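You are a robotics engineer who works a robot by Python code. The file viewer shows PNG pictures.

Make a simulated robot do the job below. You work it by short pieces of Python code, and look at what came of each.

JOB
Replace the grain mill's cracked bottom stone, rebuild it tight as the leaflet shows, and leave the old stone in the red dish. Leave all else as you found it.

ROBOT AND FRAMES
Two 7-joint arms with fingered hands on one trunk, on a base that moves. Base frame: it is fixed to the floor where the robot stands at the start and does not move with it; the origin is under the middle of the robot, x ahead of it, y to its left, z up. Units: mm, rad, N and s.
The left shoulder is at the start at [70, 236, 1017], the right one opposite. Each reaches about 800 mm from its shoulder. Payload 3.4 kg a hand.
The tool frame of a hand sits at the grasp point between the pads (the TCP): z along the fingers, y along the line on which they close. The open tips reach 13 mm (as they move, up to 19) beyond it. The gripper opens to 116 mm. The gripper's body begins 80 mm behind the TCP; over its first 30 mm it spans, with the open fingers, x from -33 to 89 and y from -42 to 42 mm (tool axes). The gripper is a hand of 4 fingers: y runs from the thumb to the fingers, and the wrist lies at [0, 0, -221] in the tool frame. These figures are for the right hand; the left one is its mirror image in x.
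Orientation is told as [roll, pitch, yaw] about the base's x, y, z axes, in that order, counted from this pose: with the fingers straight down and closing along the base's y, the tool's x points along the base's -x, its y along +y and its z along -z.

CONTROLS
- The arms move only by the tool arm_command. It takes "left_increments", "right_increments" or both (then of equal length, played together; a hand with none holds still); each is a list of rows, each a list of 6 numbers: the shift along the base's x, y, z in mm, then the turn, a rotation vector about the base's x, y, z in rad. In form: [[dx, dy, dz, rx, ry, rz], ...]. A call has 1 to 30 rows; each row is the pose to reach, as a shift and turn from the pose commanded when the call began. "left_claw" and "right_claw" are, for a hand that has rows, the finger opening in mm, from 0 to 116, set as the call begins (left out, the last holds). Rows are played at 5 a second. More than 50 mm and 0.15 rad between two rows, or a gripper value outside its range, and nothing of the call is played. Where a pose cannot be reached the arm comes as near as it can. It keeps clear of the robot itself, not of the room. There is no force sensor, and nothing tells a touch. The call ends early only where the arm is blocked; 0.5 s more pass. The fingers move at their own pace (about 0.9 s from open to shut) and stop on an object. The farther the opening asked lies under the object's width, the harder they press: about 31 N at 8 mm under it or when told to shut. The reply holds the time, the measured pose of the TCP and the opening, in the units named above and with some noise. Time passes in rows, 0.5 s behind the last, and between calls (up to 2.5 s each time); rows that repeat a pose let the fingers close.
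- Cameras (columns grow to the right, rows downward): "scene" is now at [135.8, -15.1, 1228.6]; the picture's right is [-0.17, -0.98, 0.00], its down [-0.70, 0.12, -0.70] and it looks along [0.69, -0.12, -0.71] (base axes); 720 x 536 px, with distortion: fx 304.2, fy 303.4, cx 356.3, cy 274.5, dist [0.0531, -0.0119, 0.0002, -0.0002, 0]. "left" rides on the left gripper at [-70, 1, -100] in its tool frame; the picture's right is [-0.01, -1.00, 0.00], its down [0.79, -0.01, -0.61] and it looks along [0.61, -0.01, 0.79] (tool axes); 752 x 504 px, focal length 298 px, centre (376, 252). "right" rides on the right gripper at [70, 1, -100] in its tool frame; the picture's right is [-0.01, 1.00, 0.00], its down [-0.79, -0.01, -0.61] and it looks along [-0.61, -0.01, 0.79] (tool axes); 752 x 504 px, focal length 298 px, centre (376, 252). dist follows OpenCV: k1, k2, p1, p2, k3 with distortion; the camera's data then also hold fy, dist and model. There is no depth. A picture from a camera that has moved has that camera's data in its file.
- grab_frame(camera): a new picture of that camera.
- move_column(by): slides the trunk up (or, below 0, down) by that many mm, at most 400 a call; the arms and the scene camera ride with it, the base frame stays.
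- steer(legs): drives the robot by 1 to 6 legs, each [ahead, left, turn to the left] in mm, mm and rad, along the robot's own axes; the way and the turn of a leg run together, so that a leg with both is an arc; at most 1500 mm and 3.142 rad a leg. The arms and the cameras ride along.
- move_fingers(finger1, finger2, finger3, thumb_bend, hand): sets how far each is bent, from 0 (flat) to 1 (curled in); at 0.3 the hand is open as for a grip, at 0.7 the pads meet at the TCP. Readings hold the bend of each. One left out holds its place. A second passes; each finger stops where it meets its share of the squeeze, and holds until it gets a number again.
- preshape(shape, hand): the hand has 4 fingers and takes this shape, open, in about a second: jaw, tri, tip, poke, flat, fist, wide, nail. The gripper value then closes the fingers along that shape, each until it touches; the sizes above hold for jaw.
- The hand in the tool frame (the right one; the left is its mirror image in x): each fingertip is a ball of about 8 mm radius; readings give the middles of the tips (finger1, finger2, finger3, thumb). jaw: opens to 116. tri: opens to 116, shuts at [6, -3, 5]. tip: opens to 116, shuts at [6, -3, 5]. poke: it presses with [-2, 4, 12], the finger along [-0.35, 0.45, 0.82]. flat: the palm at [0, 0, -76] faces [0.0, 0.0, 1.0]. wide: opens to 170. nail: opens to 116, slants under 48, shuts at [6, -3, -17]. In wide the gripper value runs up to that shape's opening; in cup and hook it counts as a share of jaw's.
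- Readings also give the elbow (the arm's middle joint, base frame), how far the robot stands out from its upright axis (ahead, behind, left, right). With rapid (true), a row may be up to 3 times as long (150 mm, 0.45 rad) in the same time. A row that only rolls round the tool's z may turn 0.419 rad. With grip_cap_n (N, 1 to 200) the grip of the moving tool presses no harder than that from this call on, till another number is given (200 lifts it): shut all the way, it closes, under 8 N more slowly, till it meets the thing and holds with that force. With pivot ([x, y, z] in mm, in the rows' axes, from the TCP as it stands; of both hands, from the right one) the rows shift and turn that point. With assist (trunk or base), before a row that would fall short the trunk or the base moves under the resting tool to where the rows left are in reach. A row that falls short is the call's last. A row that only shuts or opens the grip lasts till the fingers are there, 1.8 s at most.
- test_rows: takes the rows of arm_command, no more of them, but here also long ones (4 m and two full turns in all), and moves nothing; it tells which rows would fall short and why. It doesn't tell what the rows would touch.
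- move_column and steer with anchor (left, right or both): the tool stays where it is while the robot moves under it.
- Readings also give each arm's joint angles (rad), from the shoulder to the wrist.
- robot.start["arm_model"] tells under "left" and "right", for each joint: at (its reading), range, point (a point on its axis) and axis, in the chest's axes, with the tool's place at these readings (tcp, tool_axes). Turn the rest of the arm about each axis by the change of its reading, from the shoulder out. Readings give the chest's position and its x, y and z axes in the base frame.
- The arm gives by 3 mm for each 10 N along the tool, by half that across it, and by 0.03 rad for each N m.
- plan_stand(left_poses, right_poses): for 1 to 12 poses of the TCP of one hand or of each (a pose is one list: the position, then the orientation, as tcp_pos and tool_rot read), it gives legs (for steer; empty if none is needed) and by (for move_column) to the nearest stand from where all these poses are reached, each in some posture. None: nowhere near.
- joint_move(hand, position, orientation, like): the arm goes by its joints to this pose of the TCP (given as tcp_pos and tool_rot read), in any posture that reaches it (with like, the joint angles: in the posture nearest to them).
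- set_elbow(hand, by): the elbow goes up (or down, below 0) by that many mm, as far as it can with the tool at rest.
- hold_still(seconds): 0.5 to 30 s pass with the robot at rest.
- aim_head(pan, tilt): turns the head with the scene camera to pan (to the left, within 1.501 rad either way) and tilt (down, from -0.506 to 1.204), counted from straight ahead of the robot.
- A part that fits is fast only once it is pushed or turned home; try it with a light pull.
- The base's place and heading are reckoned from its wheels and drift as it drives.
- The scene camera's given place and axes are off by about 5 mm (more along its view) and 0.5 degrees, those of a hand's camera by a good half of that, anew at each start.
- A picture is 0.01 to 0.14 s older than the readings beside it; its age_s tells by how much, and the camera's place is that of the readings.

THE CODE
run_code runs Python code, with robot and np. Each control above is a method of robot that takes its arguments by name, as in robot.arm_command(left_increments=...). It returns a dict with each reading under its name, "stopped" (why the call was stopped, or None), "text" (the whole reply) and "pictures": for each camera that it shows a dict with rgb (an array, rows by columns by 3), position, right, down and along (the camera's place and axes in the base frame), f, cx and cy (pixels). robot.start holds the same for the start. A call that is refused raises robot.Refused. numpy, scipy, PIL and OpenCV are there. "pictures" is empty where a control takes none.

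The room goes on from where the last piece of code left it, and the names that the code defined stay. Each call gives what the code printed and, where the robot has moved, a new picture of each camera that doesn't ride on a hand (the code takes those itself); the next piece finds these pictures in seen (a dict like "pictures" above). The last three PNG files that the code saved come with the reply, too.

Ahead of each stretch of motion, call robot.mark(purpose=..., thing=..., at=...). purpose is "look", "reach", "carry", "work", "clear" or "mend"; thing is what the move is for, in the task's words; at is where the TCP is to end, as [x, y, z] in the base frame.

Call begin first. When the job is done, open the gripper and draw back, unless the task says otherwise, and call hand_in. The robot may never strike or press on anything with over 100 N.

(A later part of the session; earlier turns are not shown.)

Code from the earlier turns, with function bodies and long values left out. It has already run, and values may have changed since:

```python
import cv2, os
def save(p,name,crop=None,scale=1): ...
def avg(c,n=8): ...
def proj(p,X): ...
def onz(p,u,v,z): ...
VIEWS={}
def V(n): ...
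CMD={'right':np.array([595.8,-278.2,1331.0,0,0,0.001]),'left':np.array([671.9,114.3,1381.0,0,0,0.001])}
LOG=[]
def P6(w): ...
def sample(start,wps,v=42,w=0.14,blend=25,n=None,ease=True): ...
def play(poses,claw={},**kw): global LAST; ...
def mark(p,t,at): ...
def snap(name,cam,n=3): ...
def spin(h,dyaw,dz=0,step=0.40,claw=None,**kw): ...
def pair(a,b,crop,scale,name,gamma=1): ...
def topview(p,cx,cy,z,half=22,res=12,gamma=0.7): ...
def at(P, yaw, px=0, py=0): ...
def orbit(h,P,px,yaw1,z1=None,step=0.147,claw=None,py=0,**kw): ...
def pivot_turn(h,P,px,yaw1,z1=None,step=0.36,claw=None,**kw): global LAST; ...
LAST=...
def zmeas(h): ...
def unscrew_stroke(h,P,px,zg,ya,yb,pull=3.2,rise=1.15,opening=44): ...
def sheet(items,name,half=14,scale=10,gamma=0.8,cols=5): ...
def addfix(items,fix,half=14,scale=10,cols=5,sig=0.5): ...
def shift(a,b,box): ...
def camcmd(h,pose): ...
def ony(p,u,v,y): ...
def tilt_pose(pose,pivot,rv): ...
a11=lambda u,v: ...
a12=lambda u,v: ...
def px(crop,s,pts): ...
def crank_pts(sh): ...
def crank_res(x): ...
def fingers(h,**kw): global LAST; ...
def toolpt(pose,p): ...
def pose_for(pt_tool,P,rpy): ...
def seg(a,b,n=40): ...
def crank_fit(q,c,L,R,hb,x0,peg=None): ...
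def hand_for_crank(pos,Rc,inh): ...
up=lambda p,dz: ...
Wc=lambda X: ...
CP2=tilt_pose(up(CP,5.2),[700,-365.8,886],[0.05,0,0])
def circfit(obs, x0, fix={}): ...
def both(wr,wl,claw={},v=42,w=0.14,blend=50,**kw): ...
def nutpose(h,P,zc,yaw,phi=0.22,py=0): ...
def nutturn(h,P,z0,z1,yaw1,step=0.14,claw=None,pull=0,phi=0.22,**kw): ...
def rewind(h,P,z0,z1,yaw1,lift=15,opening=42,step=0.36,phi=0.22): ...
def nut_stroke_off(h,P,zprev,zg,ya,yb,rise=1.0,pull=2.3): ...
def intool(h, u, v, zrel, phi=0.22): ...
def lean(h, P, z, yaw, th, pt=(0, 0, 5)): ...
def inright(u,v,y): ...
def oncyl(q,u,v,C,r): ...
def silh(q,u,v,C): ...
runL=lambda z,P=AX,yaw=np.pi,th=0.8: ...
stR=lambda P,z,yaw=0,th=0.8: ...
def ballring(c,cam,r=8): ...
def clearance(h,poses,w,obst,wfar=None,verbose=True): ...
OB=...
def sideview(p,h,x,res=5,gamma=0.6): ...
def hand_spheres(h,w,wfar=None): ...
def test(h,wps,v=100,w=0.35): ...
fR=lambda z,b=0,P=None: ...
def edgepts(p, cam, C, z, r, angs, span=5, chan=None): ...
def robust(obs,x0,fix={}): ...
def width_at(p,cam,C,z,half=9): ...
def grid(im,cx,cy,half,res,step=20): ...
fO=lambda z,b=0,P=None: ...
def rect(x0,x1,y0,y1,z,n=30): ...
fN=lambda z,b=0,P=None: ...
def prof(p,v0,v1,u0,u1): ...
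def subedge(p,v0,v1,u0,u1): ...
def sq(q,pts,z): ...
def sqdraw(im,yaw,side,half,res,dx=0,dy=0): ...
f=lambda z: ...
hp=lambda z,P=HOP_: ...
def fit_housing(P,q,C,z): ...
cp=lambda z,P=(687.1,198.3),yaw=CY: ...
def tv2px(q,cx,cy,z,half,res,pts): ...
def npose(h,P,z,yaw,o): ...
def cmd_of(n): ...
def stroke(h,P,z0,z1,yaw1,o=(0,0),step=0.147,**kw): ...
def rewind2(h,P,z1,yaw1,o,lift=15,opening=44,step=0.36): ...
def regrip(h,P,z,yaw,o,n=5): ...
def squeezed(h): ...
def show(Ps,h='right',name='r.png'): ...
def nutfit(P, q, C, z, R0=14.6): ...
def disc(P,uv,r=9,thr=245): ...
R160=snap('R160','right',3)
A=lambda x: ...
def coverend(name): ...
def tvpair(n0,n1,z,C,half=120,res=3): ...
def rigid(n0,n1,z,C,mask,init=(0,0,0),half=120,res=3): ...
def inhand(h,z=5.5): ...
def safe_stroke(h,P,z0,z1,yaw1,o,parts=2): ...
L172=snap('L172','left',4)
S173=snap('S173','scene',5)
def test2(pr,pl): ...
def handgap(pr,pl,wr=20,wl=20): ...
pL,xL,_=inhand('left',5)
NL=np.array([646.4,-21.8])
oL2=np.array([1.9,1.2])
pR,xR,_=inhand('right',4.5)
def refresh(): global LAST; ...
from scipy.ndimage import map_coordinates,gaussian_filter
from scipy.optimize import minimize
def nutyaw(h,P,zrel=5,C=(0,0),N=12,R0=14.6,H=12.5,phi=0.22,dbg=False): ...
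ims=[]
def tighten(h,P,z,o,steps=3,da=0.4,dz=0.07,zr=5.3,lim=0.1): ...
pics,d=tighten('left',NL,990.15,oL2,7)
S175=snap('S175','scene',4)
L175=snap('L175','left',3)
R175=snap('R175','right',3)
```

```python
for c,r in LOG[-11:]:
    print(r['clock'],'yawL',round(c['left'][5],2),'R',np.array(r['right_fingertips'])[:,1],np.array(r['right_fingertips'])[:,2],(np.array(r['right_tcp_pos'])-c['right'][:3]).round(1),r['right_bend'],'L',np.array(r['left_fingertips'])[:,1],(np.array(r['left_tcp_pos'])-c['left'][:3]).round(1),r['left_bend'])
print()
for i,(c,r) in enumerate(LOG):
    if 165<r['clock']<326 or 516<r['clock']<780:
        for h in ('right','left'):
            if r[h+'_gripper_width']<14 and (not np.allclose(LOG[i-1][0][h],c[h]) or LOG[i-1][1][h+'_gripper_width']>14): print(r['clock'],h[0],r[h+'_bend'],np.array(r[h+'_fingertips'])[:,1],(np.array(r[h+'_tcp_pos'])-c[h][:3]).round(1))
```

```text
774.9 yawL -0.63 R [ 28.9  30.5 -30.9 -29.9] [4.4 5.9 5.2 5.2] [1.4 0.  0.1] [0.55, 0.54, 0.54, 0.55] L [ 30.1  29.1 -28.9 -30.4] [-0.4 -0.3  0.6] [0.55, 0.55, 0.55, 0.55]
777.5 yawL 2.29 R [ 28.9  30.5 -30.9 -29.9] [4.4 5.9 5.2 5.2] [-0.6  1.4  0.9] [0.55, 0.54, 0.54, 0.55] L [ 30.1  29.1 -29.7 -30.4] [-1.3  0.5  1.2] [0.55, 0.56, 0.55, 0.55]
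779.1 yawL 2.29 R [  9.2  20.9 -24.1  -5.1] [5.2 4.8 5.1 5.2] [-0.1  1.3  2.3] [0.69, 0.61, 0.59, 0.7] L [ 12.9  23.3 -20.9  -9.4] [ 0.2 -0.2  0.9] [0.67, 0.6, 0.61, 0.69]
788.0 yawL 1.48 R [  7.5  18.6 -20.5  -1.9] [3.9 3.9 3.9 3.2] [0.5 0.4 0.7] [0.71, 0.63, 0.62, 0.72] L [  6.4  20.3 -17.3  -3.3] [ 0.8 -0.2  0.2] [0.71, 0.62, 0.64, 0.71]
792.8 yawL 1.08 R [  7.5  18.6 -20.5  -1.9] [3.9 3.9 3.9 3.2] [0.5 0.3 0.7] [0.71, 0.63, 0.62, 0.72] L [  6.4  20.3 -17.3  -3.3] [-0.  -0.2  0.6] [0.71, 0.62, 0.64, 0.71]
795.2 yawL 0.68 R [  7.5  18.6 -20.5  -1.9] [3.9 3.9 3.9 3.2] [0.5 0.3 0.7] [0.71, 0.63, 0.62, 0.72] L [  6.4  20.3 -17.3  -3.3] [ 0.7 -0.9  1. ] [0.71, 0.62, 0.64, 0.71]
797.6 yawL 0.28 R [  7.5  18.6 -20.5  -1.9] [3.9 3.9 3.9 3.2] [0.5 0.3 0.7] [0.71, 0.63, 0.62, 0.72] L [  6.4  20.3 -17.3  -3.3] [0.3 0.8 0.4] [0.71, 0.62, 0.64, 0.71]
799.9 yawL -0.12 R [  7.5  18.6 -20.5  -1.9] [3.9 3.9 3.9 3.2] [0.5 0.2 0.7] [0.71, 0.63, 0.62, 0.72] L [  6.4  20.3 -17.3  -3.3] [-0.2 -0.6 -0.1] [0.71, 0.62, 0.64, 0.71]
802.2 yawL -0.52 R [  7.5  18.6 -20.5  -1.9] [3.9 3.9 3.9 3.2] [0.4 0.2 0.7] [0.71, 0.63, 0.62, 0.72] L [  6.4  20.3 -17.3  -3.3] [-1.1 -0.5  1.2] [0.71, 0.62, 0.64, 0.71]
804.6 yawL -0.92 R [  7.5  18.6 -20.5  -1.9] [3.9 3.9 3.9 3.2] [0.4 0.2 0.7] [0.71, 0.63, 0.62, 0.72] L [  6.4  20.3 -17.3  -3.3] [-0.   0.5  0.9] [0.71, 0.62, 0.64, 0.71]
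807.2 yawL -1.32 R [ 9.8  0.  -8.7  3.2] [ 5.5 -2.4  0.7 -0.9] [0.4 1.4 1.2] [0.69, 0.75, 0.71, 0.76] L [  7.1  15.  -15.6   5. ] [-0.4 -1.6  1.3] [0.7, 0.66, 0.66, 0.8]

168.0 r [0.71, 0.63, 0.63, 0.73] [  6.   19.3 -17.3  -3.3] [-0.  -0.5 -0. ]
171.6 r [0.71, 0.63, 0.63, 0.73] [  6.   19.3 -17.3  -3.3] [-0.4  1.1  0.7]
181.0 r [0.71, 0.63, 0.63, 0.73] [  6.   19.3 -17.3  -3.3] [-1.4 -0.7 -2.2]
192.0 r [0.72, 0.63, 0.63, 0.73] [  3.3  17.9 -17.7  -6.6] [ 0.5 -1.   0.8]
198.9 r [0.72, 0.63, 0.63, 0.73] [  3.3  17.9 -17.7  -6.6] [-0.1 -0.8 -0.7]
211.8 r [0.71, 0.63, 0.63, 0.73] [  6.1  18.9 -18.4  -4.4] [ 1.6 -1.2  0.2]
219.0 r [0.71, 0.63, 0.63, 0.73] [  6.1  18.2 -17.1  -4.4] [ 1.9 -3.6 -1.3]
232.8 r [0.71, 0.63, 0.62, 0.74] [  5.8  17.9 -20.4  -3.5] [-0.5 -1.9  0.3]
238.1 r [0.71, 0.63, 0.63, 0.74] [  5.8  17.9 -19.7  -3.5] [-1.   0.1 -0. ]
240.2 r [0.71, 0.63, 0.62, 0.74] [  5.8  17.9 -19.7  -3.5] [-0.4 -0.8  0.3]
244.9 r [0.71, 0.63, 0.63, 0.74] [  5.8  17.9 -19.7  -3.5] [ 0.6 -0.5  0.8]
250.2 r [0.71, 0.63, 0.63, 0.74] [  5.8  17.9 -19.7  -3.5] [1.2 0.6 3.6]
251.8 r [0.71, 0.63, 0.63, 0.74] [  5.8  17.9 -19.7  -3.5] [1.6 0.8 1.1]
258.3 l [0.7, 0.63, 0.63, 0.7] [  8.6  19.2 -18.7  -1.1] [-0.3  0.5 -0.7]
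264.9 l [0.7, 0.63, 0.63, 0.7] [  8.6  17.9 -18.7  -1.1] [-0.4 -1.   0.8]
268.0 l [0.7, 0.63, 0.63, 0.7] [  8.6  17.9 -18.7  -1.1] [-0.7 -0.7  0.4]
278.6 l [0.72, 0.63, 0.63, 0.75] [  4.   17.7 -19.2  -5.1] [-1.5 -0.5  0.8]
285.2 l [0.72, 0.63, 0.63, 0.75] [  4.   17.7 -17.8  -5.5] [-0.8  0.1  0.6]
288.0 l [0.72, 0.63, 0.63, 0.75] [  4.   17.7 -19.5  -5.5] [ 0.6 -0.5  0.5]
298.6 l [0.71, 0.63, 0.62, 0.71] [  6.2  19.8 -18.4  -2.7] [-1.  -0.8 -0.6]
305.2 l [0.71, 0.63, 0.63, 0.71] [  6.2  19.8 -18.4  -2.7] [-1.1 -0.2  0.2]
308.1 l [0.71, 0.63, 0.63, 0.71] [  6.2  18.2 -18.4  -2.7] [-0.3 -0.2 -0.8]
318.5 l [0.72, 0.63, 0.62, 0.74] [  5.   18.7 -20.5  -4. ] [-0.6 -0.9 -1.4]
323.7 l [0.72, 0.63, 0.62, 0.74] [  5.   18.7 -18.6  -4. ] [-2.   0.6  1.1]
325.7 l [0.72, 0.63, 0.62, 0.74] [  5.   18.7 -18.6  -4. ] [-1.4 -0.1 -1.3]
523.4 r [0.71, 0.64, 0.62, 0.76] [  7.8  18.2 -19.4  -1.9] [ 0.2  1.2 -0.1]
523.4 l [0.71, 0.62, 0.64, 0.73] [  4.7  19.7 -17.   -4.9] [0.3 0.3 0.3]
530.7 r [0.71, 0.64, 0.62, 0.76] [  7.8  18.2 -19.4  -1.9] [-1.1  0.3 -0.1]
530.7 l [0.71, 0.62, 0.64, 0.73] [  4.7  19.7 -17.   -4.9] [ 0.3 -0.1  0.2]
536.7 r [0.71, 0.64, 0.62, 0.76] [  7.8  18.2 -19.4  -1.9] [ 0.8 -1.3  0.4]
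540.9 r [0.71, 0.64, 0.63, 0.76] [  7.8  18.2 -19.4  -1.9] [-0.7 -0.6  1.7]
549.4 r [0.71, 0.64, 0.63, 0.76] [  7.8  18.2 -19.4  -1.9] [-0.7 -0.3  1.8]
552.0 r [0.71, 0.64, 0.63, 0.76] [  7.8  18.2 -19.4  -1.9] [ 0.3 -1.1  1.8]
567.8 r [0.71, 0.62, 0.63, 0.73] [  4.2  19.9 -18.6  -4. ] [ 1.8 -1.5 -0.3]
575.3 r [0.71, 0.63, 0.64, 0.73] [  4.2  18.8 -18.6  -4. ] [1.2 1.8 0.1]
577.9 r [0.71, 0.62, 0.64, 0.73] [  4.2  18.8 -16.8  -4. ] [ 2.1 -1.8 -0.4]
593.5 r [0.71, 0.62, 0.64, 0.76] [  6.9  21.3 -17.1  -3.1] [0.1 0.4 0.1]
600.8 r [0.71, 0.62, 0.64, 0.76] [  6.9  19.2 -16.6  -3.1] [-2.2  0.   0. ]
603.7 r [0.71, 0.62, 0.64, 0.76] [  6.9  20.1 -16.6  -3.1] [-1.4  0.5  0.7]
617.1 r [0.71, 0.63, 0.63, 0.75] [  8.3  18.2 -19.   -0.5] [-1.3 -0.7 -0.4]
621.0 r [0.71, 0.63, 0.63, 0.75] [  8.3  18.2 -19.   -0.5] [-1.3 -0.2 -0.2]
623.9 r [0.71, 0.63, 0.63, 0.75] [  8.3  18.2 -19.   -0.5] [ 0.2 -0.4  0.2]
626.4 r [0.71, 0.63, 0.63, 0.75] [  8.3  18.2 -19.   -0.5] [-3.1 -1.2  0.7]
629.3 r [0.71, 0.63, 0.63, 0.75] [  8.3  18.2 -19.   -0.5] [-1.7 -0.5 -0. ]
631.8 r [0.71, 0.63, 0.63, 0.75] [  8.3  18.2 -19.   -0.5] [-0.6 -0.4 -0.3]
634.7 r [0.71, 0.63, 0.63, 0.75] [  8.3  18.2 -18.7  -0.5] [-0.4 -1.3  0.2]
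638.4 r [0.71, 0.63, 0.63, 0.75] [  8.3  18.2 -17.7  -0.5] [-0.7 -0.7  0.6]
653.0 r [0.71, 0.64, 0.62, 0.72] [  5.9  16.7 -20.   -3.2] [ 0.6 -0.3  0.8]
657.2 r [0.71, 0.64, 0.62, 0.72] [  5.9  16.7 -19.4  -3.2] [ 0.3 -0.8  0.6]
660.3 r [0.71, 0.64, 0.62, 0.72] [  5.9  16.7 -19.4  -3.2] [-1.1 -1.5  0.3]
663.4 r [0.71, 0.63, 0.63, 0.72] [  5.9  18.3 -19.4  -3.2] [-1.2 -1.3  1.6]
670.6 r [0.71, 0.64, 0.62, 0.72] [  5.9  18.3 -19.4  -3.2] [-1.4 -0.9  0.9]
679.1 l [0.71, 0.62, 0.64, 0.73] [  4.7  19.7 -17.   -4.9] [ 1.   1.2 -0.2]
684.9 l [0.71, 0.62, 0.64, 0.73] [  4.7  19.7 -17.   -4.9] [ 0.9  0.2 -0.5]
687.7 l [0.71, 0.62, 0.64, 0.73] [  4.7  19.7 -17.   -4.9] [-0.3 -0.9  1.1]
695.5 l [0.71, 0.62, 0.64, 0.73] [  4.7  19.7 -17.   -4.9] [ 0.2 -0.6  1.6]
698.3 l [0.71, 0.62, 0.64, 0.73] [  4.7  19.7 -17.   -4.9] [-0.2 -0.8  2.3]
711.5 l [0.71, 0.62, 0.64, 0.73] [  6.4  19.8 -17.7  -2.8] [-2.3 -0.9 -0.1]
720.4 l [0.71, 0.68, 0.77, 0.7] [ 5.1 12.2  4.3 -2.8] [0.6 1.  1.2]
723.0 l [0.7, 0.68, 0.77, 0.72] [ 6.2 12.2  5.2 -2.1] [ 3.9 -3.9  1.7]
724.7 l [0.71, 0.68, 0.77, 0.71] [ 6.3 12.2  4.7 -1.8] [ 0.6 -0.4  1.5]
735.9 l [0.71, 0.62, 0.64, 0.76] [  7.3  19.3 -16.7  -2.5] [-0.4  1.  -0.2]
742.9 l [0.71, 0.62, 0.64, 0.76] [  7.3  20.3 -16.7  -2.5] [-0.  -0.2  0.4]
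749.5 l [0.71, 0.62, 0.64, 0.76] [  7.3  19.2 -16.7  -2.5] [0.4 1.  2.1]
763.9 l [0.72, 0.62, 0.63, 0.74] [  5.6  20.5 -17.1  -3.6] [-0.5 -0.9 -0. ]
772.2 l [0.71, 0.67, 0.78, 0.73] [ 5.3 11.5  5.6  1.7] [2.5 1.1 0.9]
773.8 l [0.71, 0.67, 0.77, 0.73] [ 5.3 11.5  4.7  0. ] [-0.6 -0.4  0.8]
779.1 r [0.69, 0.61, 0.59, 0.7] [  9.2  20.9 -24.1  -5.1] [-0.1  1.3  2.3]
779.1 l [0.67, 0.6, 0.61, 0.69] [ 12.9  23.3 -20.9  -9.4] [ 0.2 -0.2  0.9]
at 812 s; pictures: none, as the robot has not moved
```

```python
c1=CMD['right']+[0,0.8,1,0,0,0]
mark('mend','brass nuts',up(c1,22))
play({'right':[c1,up(c1,5),up(c1,12),up(c1,19),up(c1,22)]})
play({'right':[CMD['right'].copy()]*2,'left':[CMD['left'].copy()]*2},{'right':44,'left':44})
S176=snap('S176','scene',4); L176=snap('L176','left',4); R176=snap('R176','right',4)
pair(S173,S176,(235,270,435,415),3,'s.png',0.8)
pair(L176,R176,(266,150,506,350),2.3,'l.png',0.8)
print(nutyaw('left',L176,5.3,(1.5,1)))
```

```text
right t=814.2 cmd=[ 628.3 -174.9 1021.6] yaw=-0.110 err=[-0.  -0.8 -0.1] rerr=[-0.002  0.004 -0.005] w=0.0 q7=-0.48 stop=None
right t=816.1 cmd=[ 628.3 -174.9 1021.6] yaw=-0.110 err=[-0.  -0.3 -0. ] rerr=[-0.002  0.004 -0.005] w=41.8 q7=-0.48 stop=None
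left t=816.1 cmd=[649.1 -37.3 998.2] yaw=-1.320 err=[-1.  -0.   1.2] rerr=[-0.002  0.004  0.   ] w=44.4 q7=-1.756 stop=None
(array([ 3.621,  0.289,  0.421, 14.644, 12.148]), np.float64(-3.66))
at 816 s; pictures: scene, s.png, l.png
```

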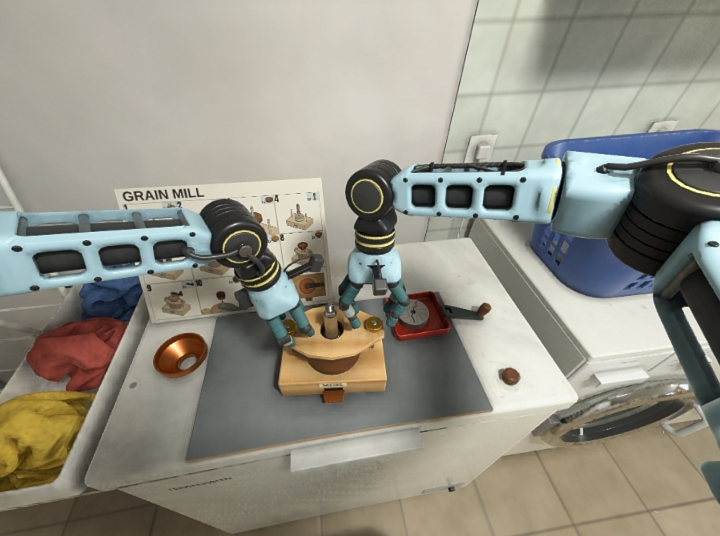

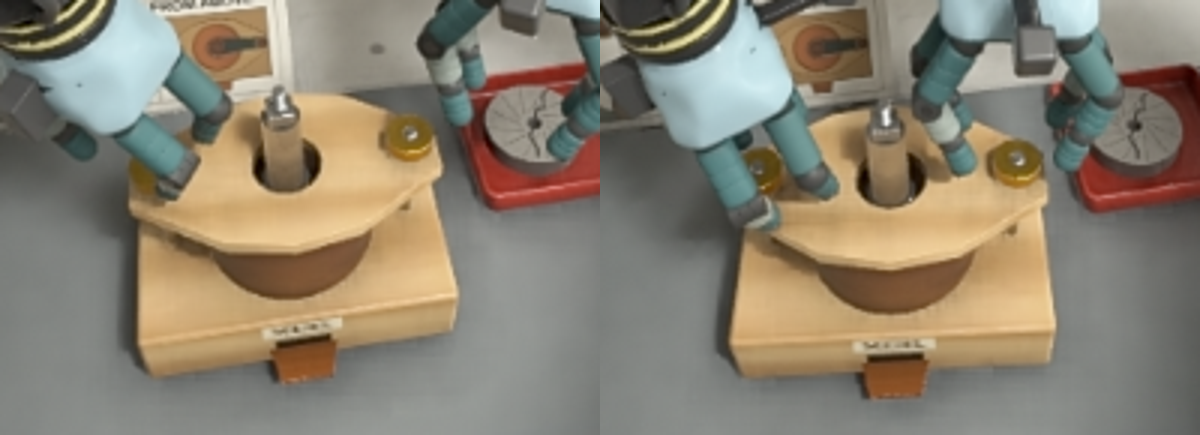

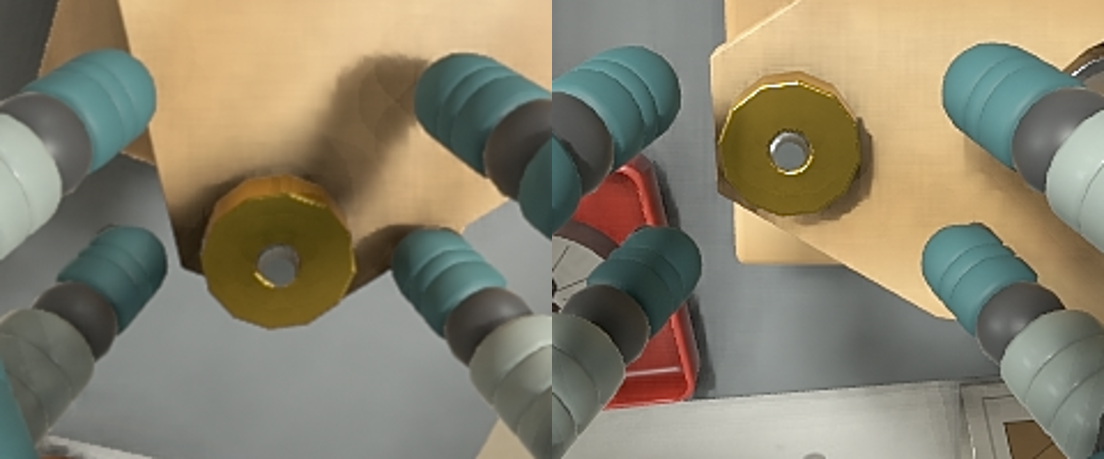

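```python
def protr(h,P,zrel,C):
    x,s=nutyaw(h,P,zrel,C); q=camcmd(h,nutpose(h,(0,0),0,0))
    d=x[:2]-q['position'][:2]; D=np.linalg.norm(d); d/=D; tn=D/(q['position'][2]-zrel); n=np.array([-d[1],d[0]])
    ss=np.arange(0,8,0.05); prof=[]
    for t in (-0.6,0,0.6):
        uv=proj(q,np.c_[x[0]+ss*d[0]+t*n[0],x[1]+ss*d[1]+t*n[1],zrel+0*ss])
        c=np.stack([map_coordinates(P['rgb'][:,:,k].astype(float),[uv[:,1],uv[:,0]],order=1) for k in range(3)],1); prof.append(c[:,2]/c[:,0])
    pr=np.mean(prof,0); hi=pr[20:50].mean(); lo=pr[-20:].mean(); j=np.where(pr>(hi+lo)/2)[0].max()
    return x,round((ss[j]-3.0)/tn,2)
for nm,h,P,z,C in (('L orig','left',VIEWS['L55'][0],4,(0,0)),('L57','left',VIEWS['L57'][0],3.5,(0,0)),('L172','left',L172,5.5,(0.5,0.5)),('L before','left',pL,5.5,(0,1)),('L now','left',L176,5.3,(3,0.5)),('R before','right',pR,4.5,(-1,-1)),('R now','right',R176,-18.5,(-19,-3))):
    print(nm,protr(h,P,z,C))
ql=camcmd('left',CMD['left']); qr=camcmd('right',CMD['right']); c=(266,150,506,350)
print('NL',onz(ql,*px(c,2.3,[(279,269)])[0],998),onz(V('L176'),*px(c,2.3,[(279,269)])[0],998),'NR',onz(qr,*px(c,2.3,[(790-552,157)])[0],998),onz(V('R176'),*px(c,2.3,[(790-552,157)])[0],998))
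```

```text
L orig (array([ 0.665, -0.176,  0.138, 14.639, 11.741]), np.float64(2.79))
L57 (array([-0.664,  0.118,  0.487, 14.79 , 12.793]), np.float64(2.83))
L172 (array([ 0.491,  0.484,  0.188, 14.611, 11.669]), np.float64(3.11))
L before (array([-0.667,  0.767,  0.274, 14.605, 12.406]), np.float64(2.34))
L now (array([ 3.62 ,  0.289,  0.421, 14.644, 12.151]), np.float64(2.79))
R before (array([-1.019, -1.111,  0.297, 14.571, 12.124]), np.float64(2.77))
R now (array([-15.98 ,  -3.379,   0.25 ,  14.714,  12.455]), np.float64(-2.04))
NL [646.3 -24.7 998. ] [646.8 -23.7 998. ] NR [ 626.6 -178.5  998. ] [ 627.4 -178.5  998. ]
at 816 s; pictures: none, as the robot has not moved
```

```python
ims=[]
for nm,h,P,z,C in (('L orig','left',VIEWS['L55'][0],4,(0,0)),('L before','left',pL,5.5,(0,1)),('L now','left',L176,5.3,(3,0.5)),('R orig','right',VIEWS['R45'][0],4,(0,1)),('R160','right',R160,4.5,(-1,1)),('R before','right',pR,4.5,(-1,-1))):
    x,s=nutyaw(h,P,z,C); q=camcmd(h,nutpose(h,(0,0),0,0))
    im=topview(dict(q,rgb=P['rgb']),x[0],x[1],z,7,26,0.8)
    if h=='right': im=np.ascontiguousarray(im[::-1,::-1])
    cv2.circle(im,(182,182),int(4.5*26),(255,0,0),1); cv2.putText(im,nm,(5,20),0,0.7,(255,255,255),2)
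    d=x[:2]-q['position'][:2]; print(nm,round(np.linalg.norm(d)/(q['position'][2]-z),3))
    ims.append(im)
save(np.vstack([np.hstack(ims[:3]),np.hstack(ims[3:])]),'l.png')
```

```text
L orig 0.539
L before 0.556
L now 0.519
R orig 0.55
R160 0.541
R before 0.542
at 816 s; pictures: l.png
```

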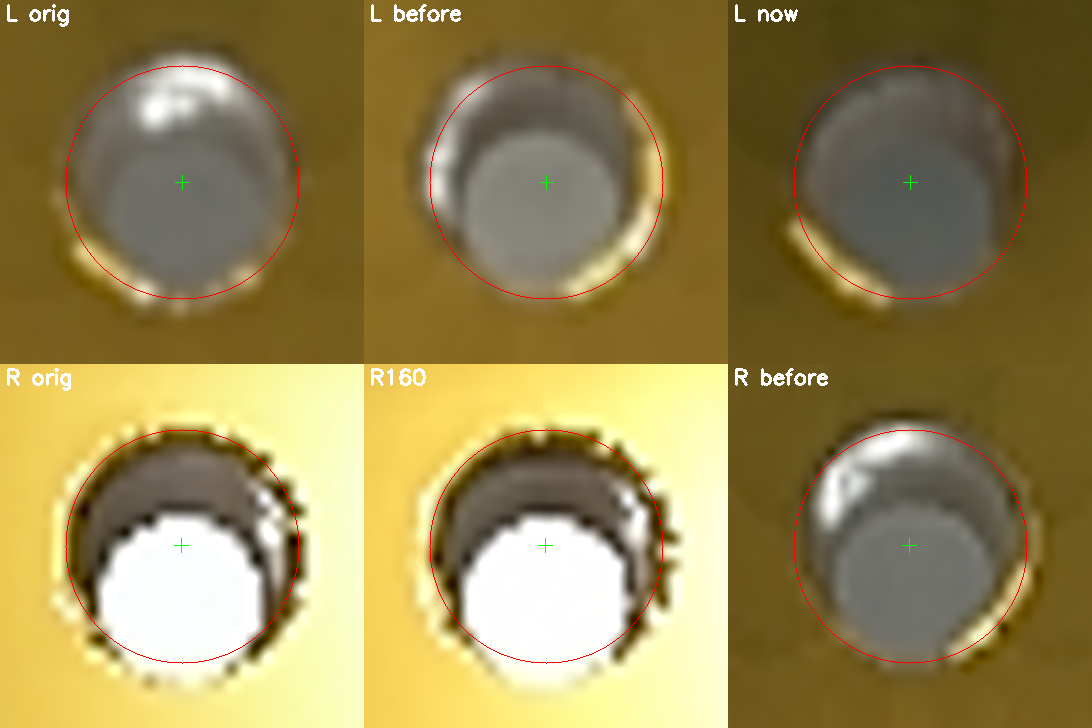

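```python
NL=np.array([646.4,-24.0]); NR=np.array([627.2,-178.5]); AX=(NL+NR)/2
for yl,P in ((1.98,NL),(1.98,NL+[0,30])):
    print([handgap(nutpose('right',NR,990,y),nutpose('left',P,990,yl),20,44) for y in np.arange(-1.0,-2.6,-0.3)])
for yr,P in ((-1.7,NR),(-1.7,NR+[0,-30])):
    print([handgap(nutpose('right',P,1010,yr),nutpose('left',NL,990,y),44,20) for y in np.arange(2.0,0.4,-0.3)])
```

```text
[np.float64(32.0), np.float64(17.3), np.float64(17.3), np.float64(17.8), np.float64(22.3), np.float64(35.2)]
[np.float64(57.9), np.float64(46.8), np.float64(45.0), np.float64(45.5), np.float64(49.0), np.float64(63.5)]
[np.float64(15.5), np.float64(13.2), np.float64(12.5), np.float64(13.6), np.float64(16.4), np.float64(20.9)]
[np.float64(41.4), np.float64(38.9), np.float64(38.2), np.float64(39.4), np.float64(42.6), np.float64(47.6)]
at 816 s; pictures: none, as the robot has not moved
```

```python
YRs=-1.17; YLs=1.98; oR2=np.array([-1.2,0]); oL2=np.array([1.2,1.2])
wl=[nutpose('left',NL,1008,-1.0),nutpose('left',NL+[0,20],1010,YLs)]
wr=[npose('right',NR,1012,YRs,oR2),npose('right',NR,990.4,YRs,oR2)]
mark('work','right brass nut',wr[-1])
both(wr,wl,blend=8,w=0.38,v=12,rapid=True)
pR,xR,_=inhand('right',4.5)
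show([pR,pR],'right','r.png')
```

```text
right t=819.0 cmd=[ 620.8 -163.4  998.9] yaw=-1.170 err=[-1.2  0.7  1.5] rerr=[ 0.003 -0.001 -0.003] w=42.4 q7=0.604 stop=None
left t=819.0 cmd=[ 639.4   12.1 1018.5] yaw=1.980 err=[-0.2  0.2  1. ] rerr=[-0.002  0.002  0.004] w=44.1 q7=1.456 stop=None
   in-hand [-1.568 -0.194  0.403 14.507 12.071] -3.51 tips [ 30.5  30.3 -30.2 -29.4]
at 819 s; pictures: scene, r.png
```

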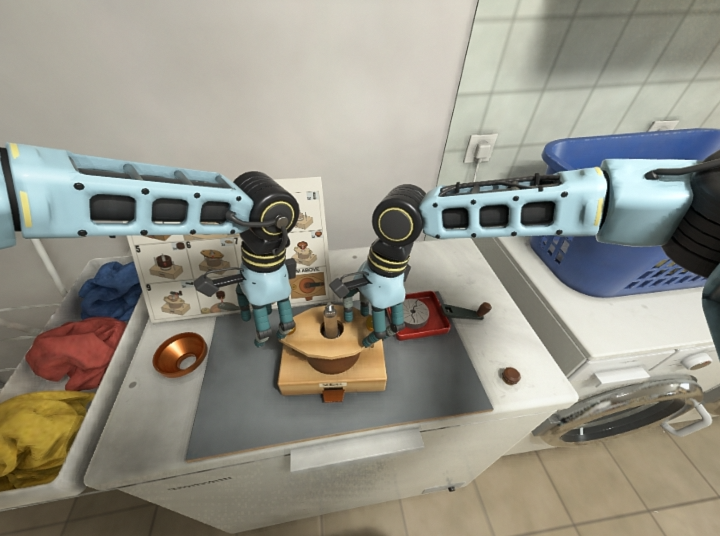

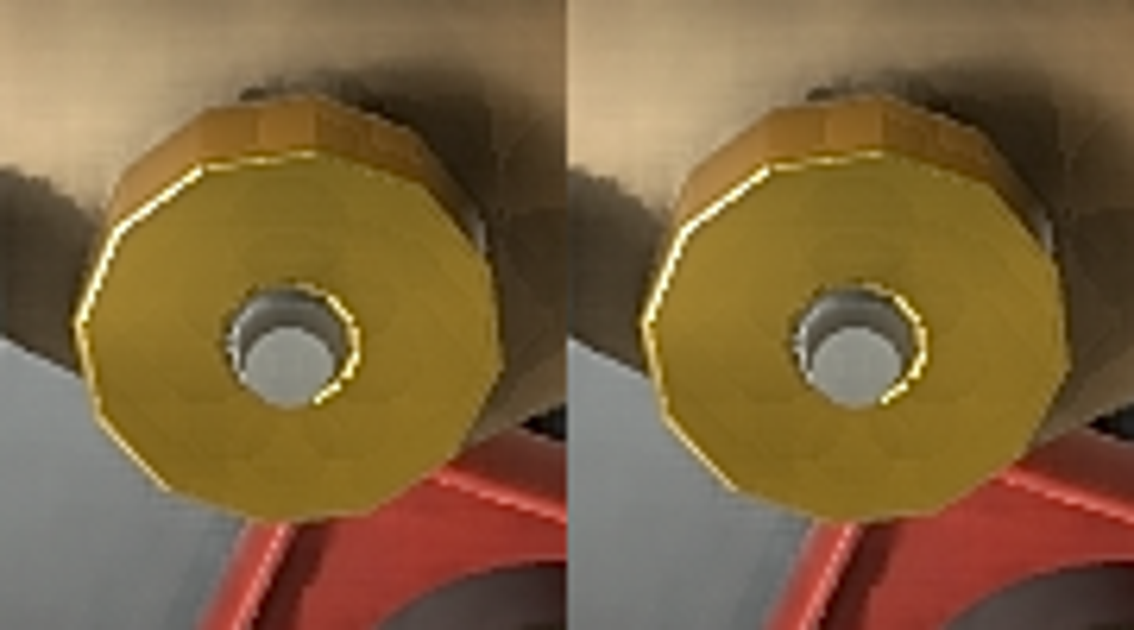

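```python
oR2=np.array([-0.6,0]); YRs=-0.99
g=npose('right',NR,990.6,YRs,oR2)
play({'right':[npose('right',NR,990.6,-1.08,oR2),g]})
play({'right':[g]*3},{'right':0})
pics,d=tighten('right',NR,990.6,oR2,9,da=0.147,dz=0.02,zr=4.5,lim=0.06)
show(pics[:1]+pics[-3:],'right','r.png')
```

```text
right t=819.8 cmd=[ 617.9 -164.3  999.1] yaw=-0.990 err=[ 0.  -0.2  0.6] rerr=[ 0.005 -0.005 -0.003] w=42.4 q7=0.415 stop=None
right t=822.3 cmd=[ 617.9 -164.3  999.1] yaw=-0.990 err=[0.  0.  0.4] rerr=[ 0.003 -0.001  0.001] w=4.5 q7=0.414 stop=None
   in-hand [-1.271 -1.006  0.223 14.562 12.121] -3.43 tips [  7.1  17.  -20.   -2.1]
right t=823.0 cmd=[ 620.1 -163.1  999.1] yaw=-1.137 err=[ 0.1 -0.2 -0. ] rerr=[ 0.003 -0.002  0.002] w=4.5 q7=0.56 stop=None
   in-hand [-1.286 -0.934  0.251 14.523 11.957] -3.64 tips [  7.1  17.  -20.   -2.1]
   slip 0.028 total 0.028
right t=823.6 cmd=[ 622.4 -162.2  999.1] yaw=-1.284 err=[1.6 0.9 0.6] rerr=[ 0.001 -0.004  0.006] w=4.5 q7=0.719 stop=None
   in-hand [-1.23  -0.821  0.222 14.529 11.812] -3.75 tips [  7.1  17.  -20.   -2.1]
   slip -0.029 total -0.001
right t=824.3 cmd=[ 624.8 -161.7  999.1] yaw=-1.431 err=[ 0.8 -0.5  0.3] rerr=[-0.001 -0.004  0.005] w=4.5 q7=0.885 stop=None
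   in-hand [-1.352 -0.889  0.25  14.514 11.815] -3.92 tips [  7.1  17.  -20.   -2.1]
   slip 0.028 total 0.027
right t=824.9 cmd=[ 627.3 -161.5  999.1] yaw=-1.578 err=[ 0.4 -0.3  0.1] rerr=[-0.002 -0.004  0.008] w=4.6 q7=1.052 stop=None
   in-hand [-1.234 -1.038  0.268 14.533 10.938] -4.03 tips [  8.1  14.8 -18.1   3. ]
   slip 0.018 total 0.045
right t=825.5 cmd=[ 629.8 -161.7  999. ] yaw=-1.725 err=[ 0.5 -0.1  0.6] rerr=[-0.003 -0.001  0.007] w=4.5 q7=1.222 stop=None
   in-hand [-0.806 -1.357  0.265 14.609 11.942] -3.99 tips [  8.1  14.8 -18.1   3. ]
   slip -0.003 total 0.042
right t=826.2 cmd=[ 632.2 -162.3  999. ] yaw=-1.872 err=[-0.1 -1.   0.6] rerr=[-0.001 -0.001  0.012] w=4.5 q7=1.391 stop=None
   in-hand [-0.721 -1.116  0.274 14.562 12.212] -4.08 tips [  8.1  14.8 -18.1   3. ]
   slip 0.009 total 0.051
right t=826.8 cmd=[ 634.5 -163.2  999. ] yaw=-2.019 err=[ 0.1 -0.7  1.4] rerr=[-0.003  0.     0.007] w=4.5 q7=1.569 stop=None
   in-hand [-0.754 -0.937  0.262 14.517 12.193] -4.16 tips [  8.1  14.8 -18.1   3. ]
   slip -0.012 total 0.039
right t=827.5 cmd=[ 636.7 -164.5  999. ] yaw=-2.166 err=[ 0.2 -1.4 -0.3] rerr=[-0.005  0.001  0.014] w=4.5 q7=1.744 stop=None
   in-hand [-0.81  -0.967  0.25  14.514 11.972] -4.28 tips [  8.1  14.8 -18.1   3. ]
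   slip -0.012 total 0.027
right t=828.2 cmd=[ 638.7 -166.   999. ] yaw=-2.313 err=[ 0.1 -1.1  0. ] rerr=[-0.001  0.005  0.009] w=4.5 q7=1.923 stop=None
   in-hand [-1.086 -0.967  0.274 14.539 11.37 ] -4.31 tips [  8.1  14.8 -18.1   3. ]
   slip 0.024 total 0.051
at 828 s; pictures: scene, r.png
```

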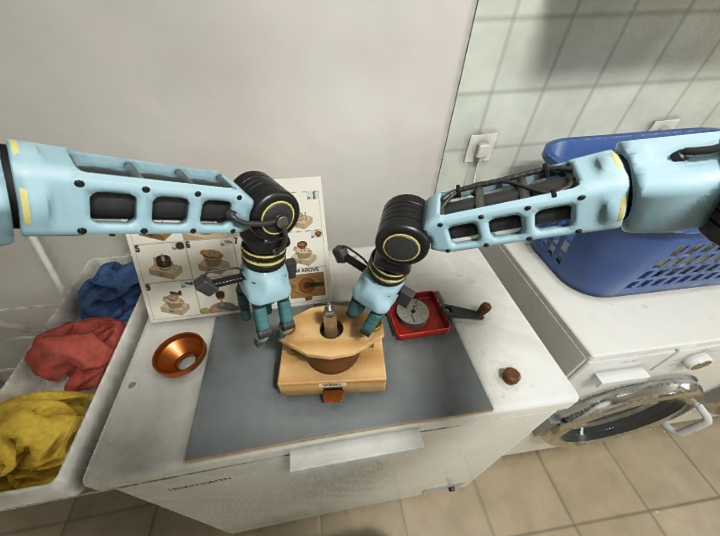

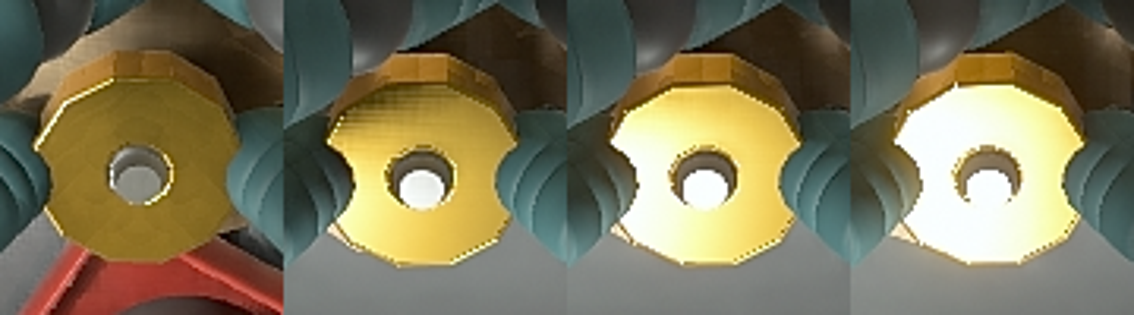

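```python
def ryaw(h): return (LAST[h+'_tool_rot'][2]-CMD[h][5]+np.pi)%(2*np.pi)-np.pi
def tighten2(h,P,z,o,steps,zr,ph0,tmax=0.02,smax=0.12,da=0.147):
    pics=[]
    for i in range(steps):
        stroke(h,P,z,z,CMD[h][5]-da,o)
        p,x,far=inhand(h,zr); pics.append(p)
        d=(x[2]-ph0+0.08)%(np.pi/6)-0.08; print('   lag',round(d,3),'torque~',round(ryaw(h)/0.03,2))
        if d>smax or ryaw(h)>tmax or far>1.2 or far<-3.2: break
    return pics
pics=tighten2('right',NR,990.5,oR2,4,4.5,0.223)
S177=snap('S177','scene',4)
show(pics,'right','r.png')
print(shift(S176,S177,(275,365,392,406)),shift(S176,S177,(495,360,530,392)))
```

```text
right t=828.9 cmd=[ 640.4 -167.8  999. ] yaw=-2.460 err=[-0.3 -1.9  0.2] rerr=[-0.001  0.     0.009] w=4.3 q7=2.103 stop=None
   in-hand [-1.165 -1.274  0.28  14.422 11.382] -4.3 tips [  8.1  14.6 -18.1   3. ]
   lag 0.057 torque~ 0.3
right t=829.5 cmd=[ 641.8 -169.9  999. ] yaw=-2.607 err=[-0.7 -2.1  0.5] rerr=[-0.004  0.002  0.012] w=4.3 q7=2.278 stop=None
   in-hand [-1.109 -1.082  0.307 14.441 11.295] -4.26 tips [  8.1  14.6 -18.1   3. ]
   lag 0.084 torque~ 0.4
right t=830.2 cmd=[ 642.9 -172.1  999. ] yaw=-2.754 err=[-0.2 -0.   0.5] rerr=[-0.004  0.002  0.01 ] w=4.3 q7=2.445 stop=None
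   in-hand [-1.147 -1.007  0.306 14.465 11.107] -4.25 tips [  8.1  14.6 -16.4   3. ]
   lag 0.083 torque~ 0.37
right t=830.9 cmd=[ 643.7 -174.5  999. ] yaw=-2.901 err=[-0.3 -0.5  0.3] rerr=[-0.005  0.007  0.012] w=4.3 q7=2.609 stop=None
   in-hand [-1.164 -0.866  0.34  14.459 11.115] -4.24 tips [  8.1  16.9 -16.4   3. ]
   lag 0.117 torque~ 0.43
(array([-0.75, -0.58], dtype=float32), 0.996) (array([ 0.31, -0.63], dtype=float32), 0.983)
at 831 s; pictures: scene, r.png
```

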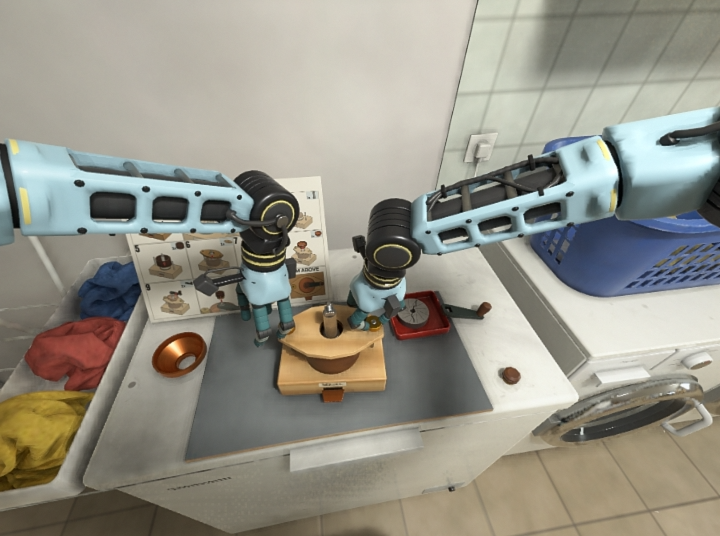

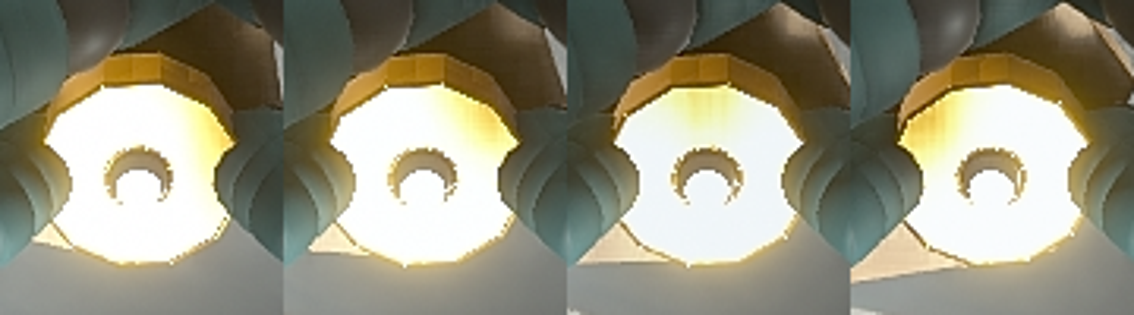

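```python
import inspect
s=avg('scene',3); r=avg('right',3); l=avg('left',3)
save(s['rgb'],'s.png',None,1.6); save(r['rgb'],'r.png',None,1.5); save(l['rgb'],'l.png',None,1.5)
print(NL,NR,AX,oL2,oR2)
```

```text
[646.4 -24. ] [ 627.2 -178.5] [ 636.8  -101.25] [1.2 1.2] [-0.6  0. ]
at 831 s; pictures: s.png, r.png, l.png
```

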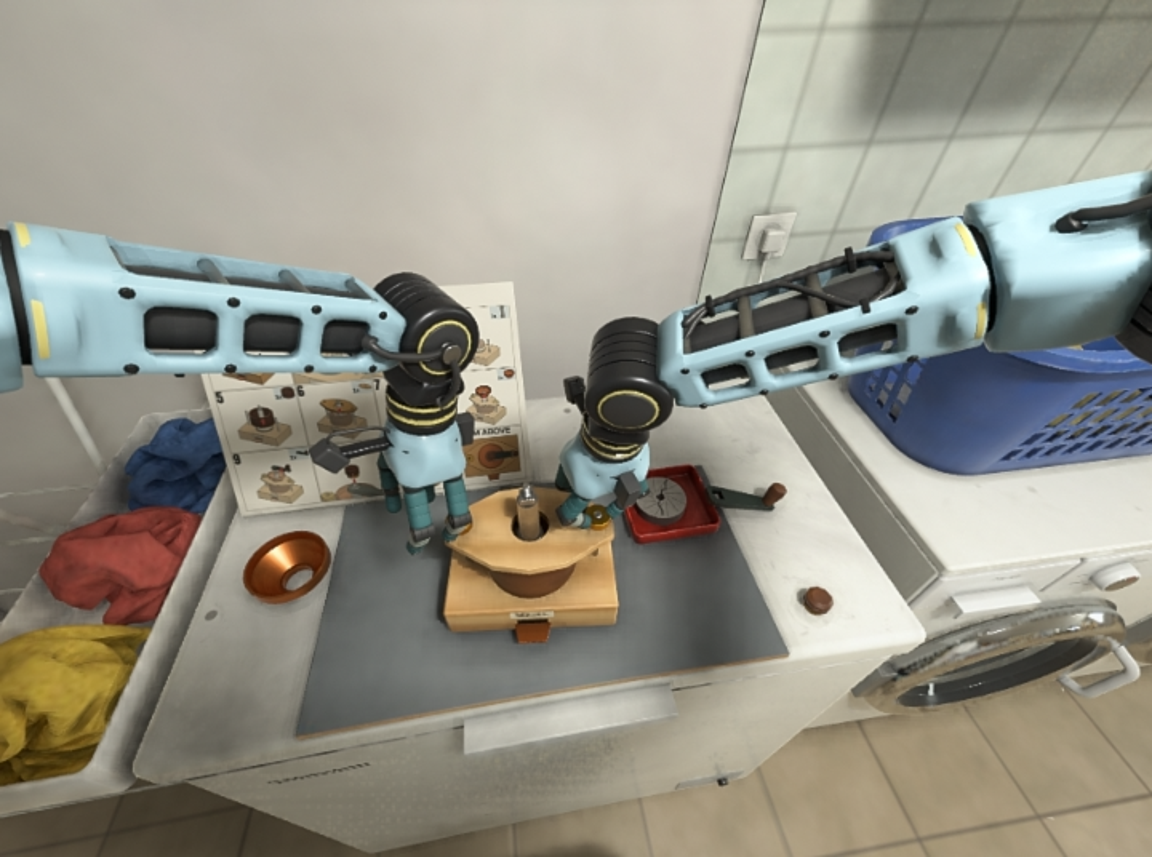

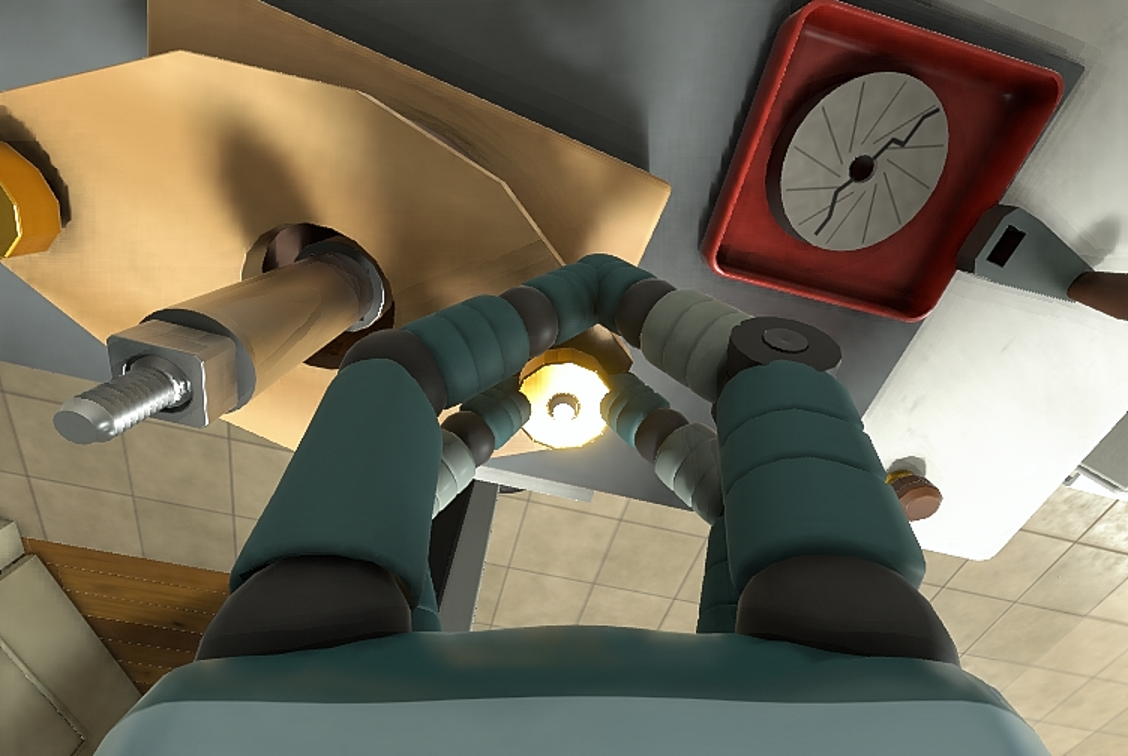

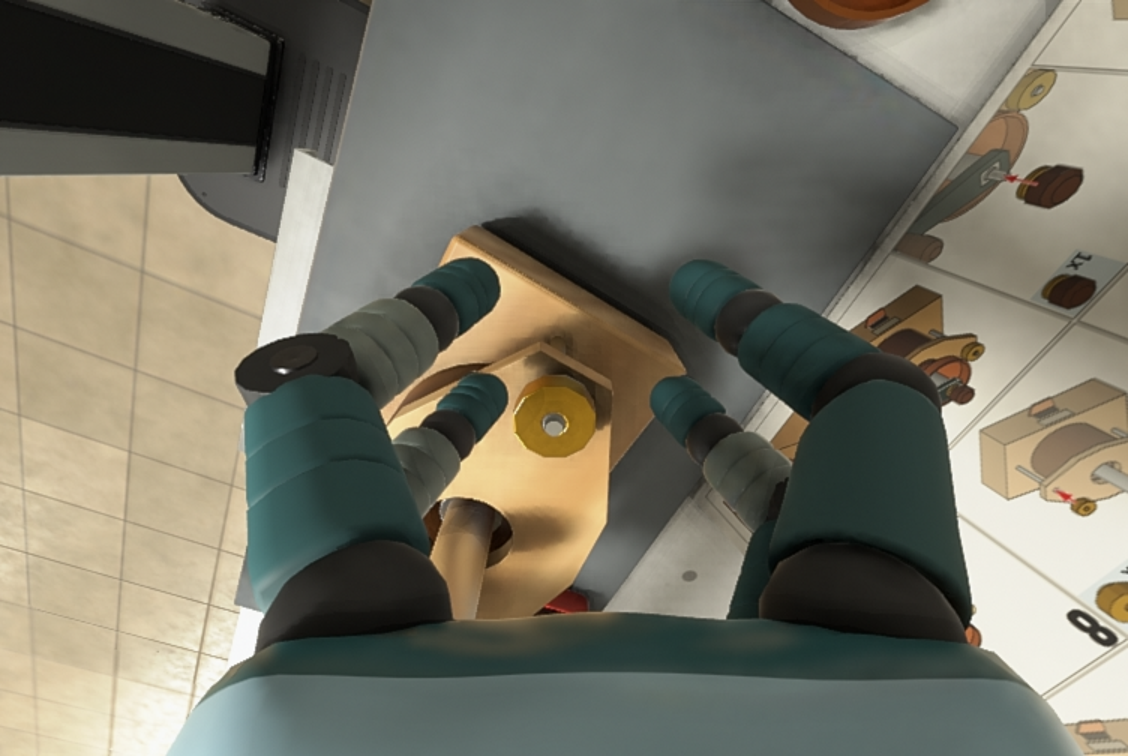

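```python
yaw=1.98; c,s_=np.cos(yaw),np.sin(yaw); Rm=np.array([[c,-s_],[s_,c]])
C=Rm.T@np.array([0,-20.])
x,sc=nutyaw('left',l,5.3-19.5,C); print(x,sc, C)
print('nut world', NL+[0,20]+Rm@x[:2], 'vertex phase at yaw1.98',x[2])
print([ (k,LAST.get(k)) for k in LAST if 'joint' in k or 'elbow' in k])
print(OB)
print(CP2)
```

```text
[-16.751   8.185   0.263  14.551  11.544] -3.86 [-18.3488   7.9576]
nut world [645.5556 -22.6246] vertex phase at yaw1.98 0.263
[('left_joint angles', [2.046, 0.206, -2.217, 1.517, -1.051, 1.335, 1.443]), ('left_elbow', [489.7, 196.1, 1355.2]), ('right_joint angles', [2.087, 0.513, -2.239, 1.927, 1.682, -0.958, 2.609]), ('right_elbow', [465.5, -424.8, 1354.2]), ("right joints allow a turn about the tool's z of", [0.524, -5.585])]
{'spindle': (np.float64(645.8), np.float64(-72.0), 4, 1052.5), 'studL': (647, 5.3, 3.5, 998), 'studR': (645, -150, 3.5, 998), 'base': (577, 716, -171, 27, 914), 'sleeve': (np.float64(645.8), np.float64(-72.0), 12, 1040), 'housing': (np.float64(645.8), np.float64(-72.0), 54, 972), 'cover': (590, 701, -168, 24, 981), 'mat': (495, 795, -385, 160, 858.3), 'dF': (662, 666, -366, -241, 881), 'dB': (773, 777, -366, -241, 881), 'dL': (662, 777, -245, -241, 881), 'dR': (662, 777, -366, -362, 881), 'hub': (688, 727, -400, -356, 892), 'crank': (670, 720, -470, -400, 880), 'peg': (690, -452, 12, 905), 'knob': (545, -450, 16, 875), 'hopper': (688.5, 198.4, 47, 899), 'nutR': (615, -452, 14.5, 865), 'nutL': (562, 250, 14.5, 866)}
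[ 695.9912 -400.3907  875.7832    0.0538    0.3812   -1.5396]
at 831 s; pictures: none, as the robot has not moved
```

```python
NL=np.array([645.9,-23.0]); NR=np.array([627.2,-178.5]); AX=(NL+NR)/2
OB.update(spindle=(AX[0],AX[1],4,1052.5),sleeve=(AX[0],AX[1],12,1040),housing=(AX[0],AX[1],54,972),cover=(578,697,-198,-4,981),base=(558,716,-205,5,914),nutR=(NR[0],NR[1],14.6,996),nutL=(NL[0],NL[1],14.6,996))
OB.pop('studL'); OB.pop('studR')
c0=CMD['right'].copy()
CW=CP2.copy(); CW[:3]=toolpt(CP2,[0,0,-75])
a=sample(c0,[up(c0,32)+[0,-3,0,0,0,0],np.r_[665,-270,1030,0,0.25,-2.3],CW],42,0.14,40)
print(len(a),CW); clearance('right',a,44,OB)
tl=npose('left',NL,990.5,2.02,oL2)
b=sample(CMD['left'],[up(tl,10),tl],10,0.14,8); print(len(b))
b=[CMD['left'].copy()]*3+b
print(min(handgap(p,q,44,44) for p,q in zip(a,b)))
test2(a,b)
```

```text
13 [ 692.8275 -428.3676  945.2979    0.0538    0.3812   -1.5396]
   spindle (14.2, 0, [19.0, -48.0, -42.0])
   base (85.2, 0, [-19.0, -30.0, 5.0])
   sleeve (12.1, 0, [19.0, -44.0, -32.0])
   housing (27.2, 0, [-19.0, -30.0, 5.0])
   cover (18.2, 0, [-19.0, -30.0, 5.0])
   mat (83.2, 12, [19.0, -30.0, 5.0])
   dF (69.4, 11, [19.0, -30.0, 5.0])
   dB (87.0, 12, [19.0, 30.0, 5.0])
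   dL (121.6, 7, [19.0, -30.0, 5.0])
   dR (69.4, 11, [19.0, -30.0, 5.0])
   hub (49.9, 12, [19.0, 30.0, 5.0])
   crank (44.5, 12, [-19.0, -30.0, 5.0])
   peg (23.2, 12, [-19.0, -30.0, 5.0])
   knob (109.6, 12, [-19.0, -30.0, 5.0])
   hopper (309.5, 0, [19.0, -30.0, 5.0])
   nutR (9.8, 0, [-19.0, -30.0, 5.0])
   nutL (96.6, 0, [19.0, -38.0, -16.0])
6
47.4
13 ['every row is in reach']
at 831 s; pictures: scene
```

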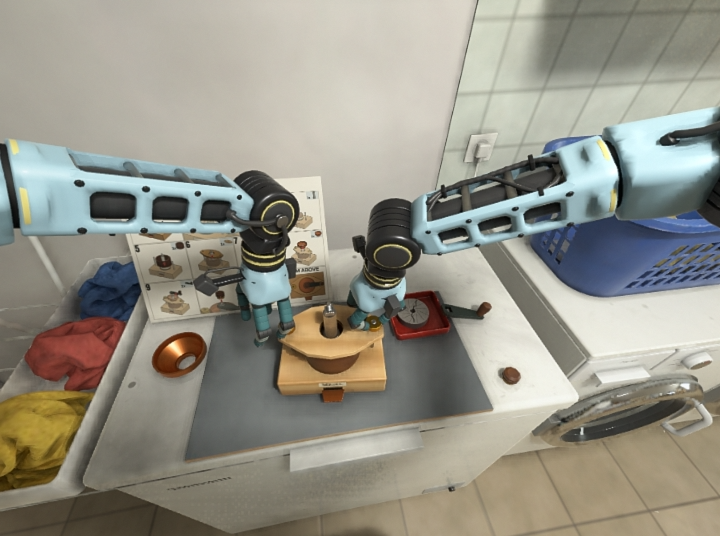

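```python
mark('clear','right brass nut',CW)
play({'right':[c0]*3},{'right':44})
print(np.array(LAST['right_fingertips']))
a=sample(c0,[up(c0,36)+[0,-3,0,0,0,0],np.r_[665,-270,1035,0,0.25,-2.3],CW],42,0.14,30)
b=sample(CMD['left'],[up(tl,12),tl],8,0.14,8); b=[CMD['left'].copy()]*(len(a)-len(b))+b
mark('reach','left brass nut',tl)
play({'right':a,'left':b})
p,x,far=inhand('left',5.3); show([p,p],'left','l.png'); snap('R178','right'); save(VIEWS['R178'][0]['rgb'],'r.png',None,1.5)
```

```text
right t=832.6 cmd=[ 643.7 -174.5  999. ] yaw=-2.901 err=[0.3 0.1 0.4] rerr=[-0.002  0.006 -0.002] w=44.5 q7=2.623 stop=None
[[ 18.5  29.9   3.8]
 [-19.4  30.    3.8]
 [-19.5 -31.7   4.4]
 [ 18.3 -29.7   4.1]]
right t=835.8 cmd=[ 692.8 -428.4  945.3] yaw=-1.540 err=[ 0.2 -0.7 -0.3] rerr=[ 0.006  0.001 -0.002] w=44.2 q7=0.019 stop=None
left t=835.8 cmd=[639.9  -7.7 999. ] yaw=2.020 err=[ 0.5 -1.2 -0.1] rerr=[-0.001  0.004 -0.005] w=44.1 q7=1.491 stop=None
   in-hand [ 1.352  1.84   0.243 14.605 12.185] -4.07 tips [ 30.   30.3 -29.7 -30.1]
at 836 s; pictures: scene, l.png, r.png
```

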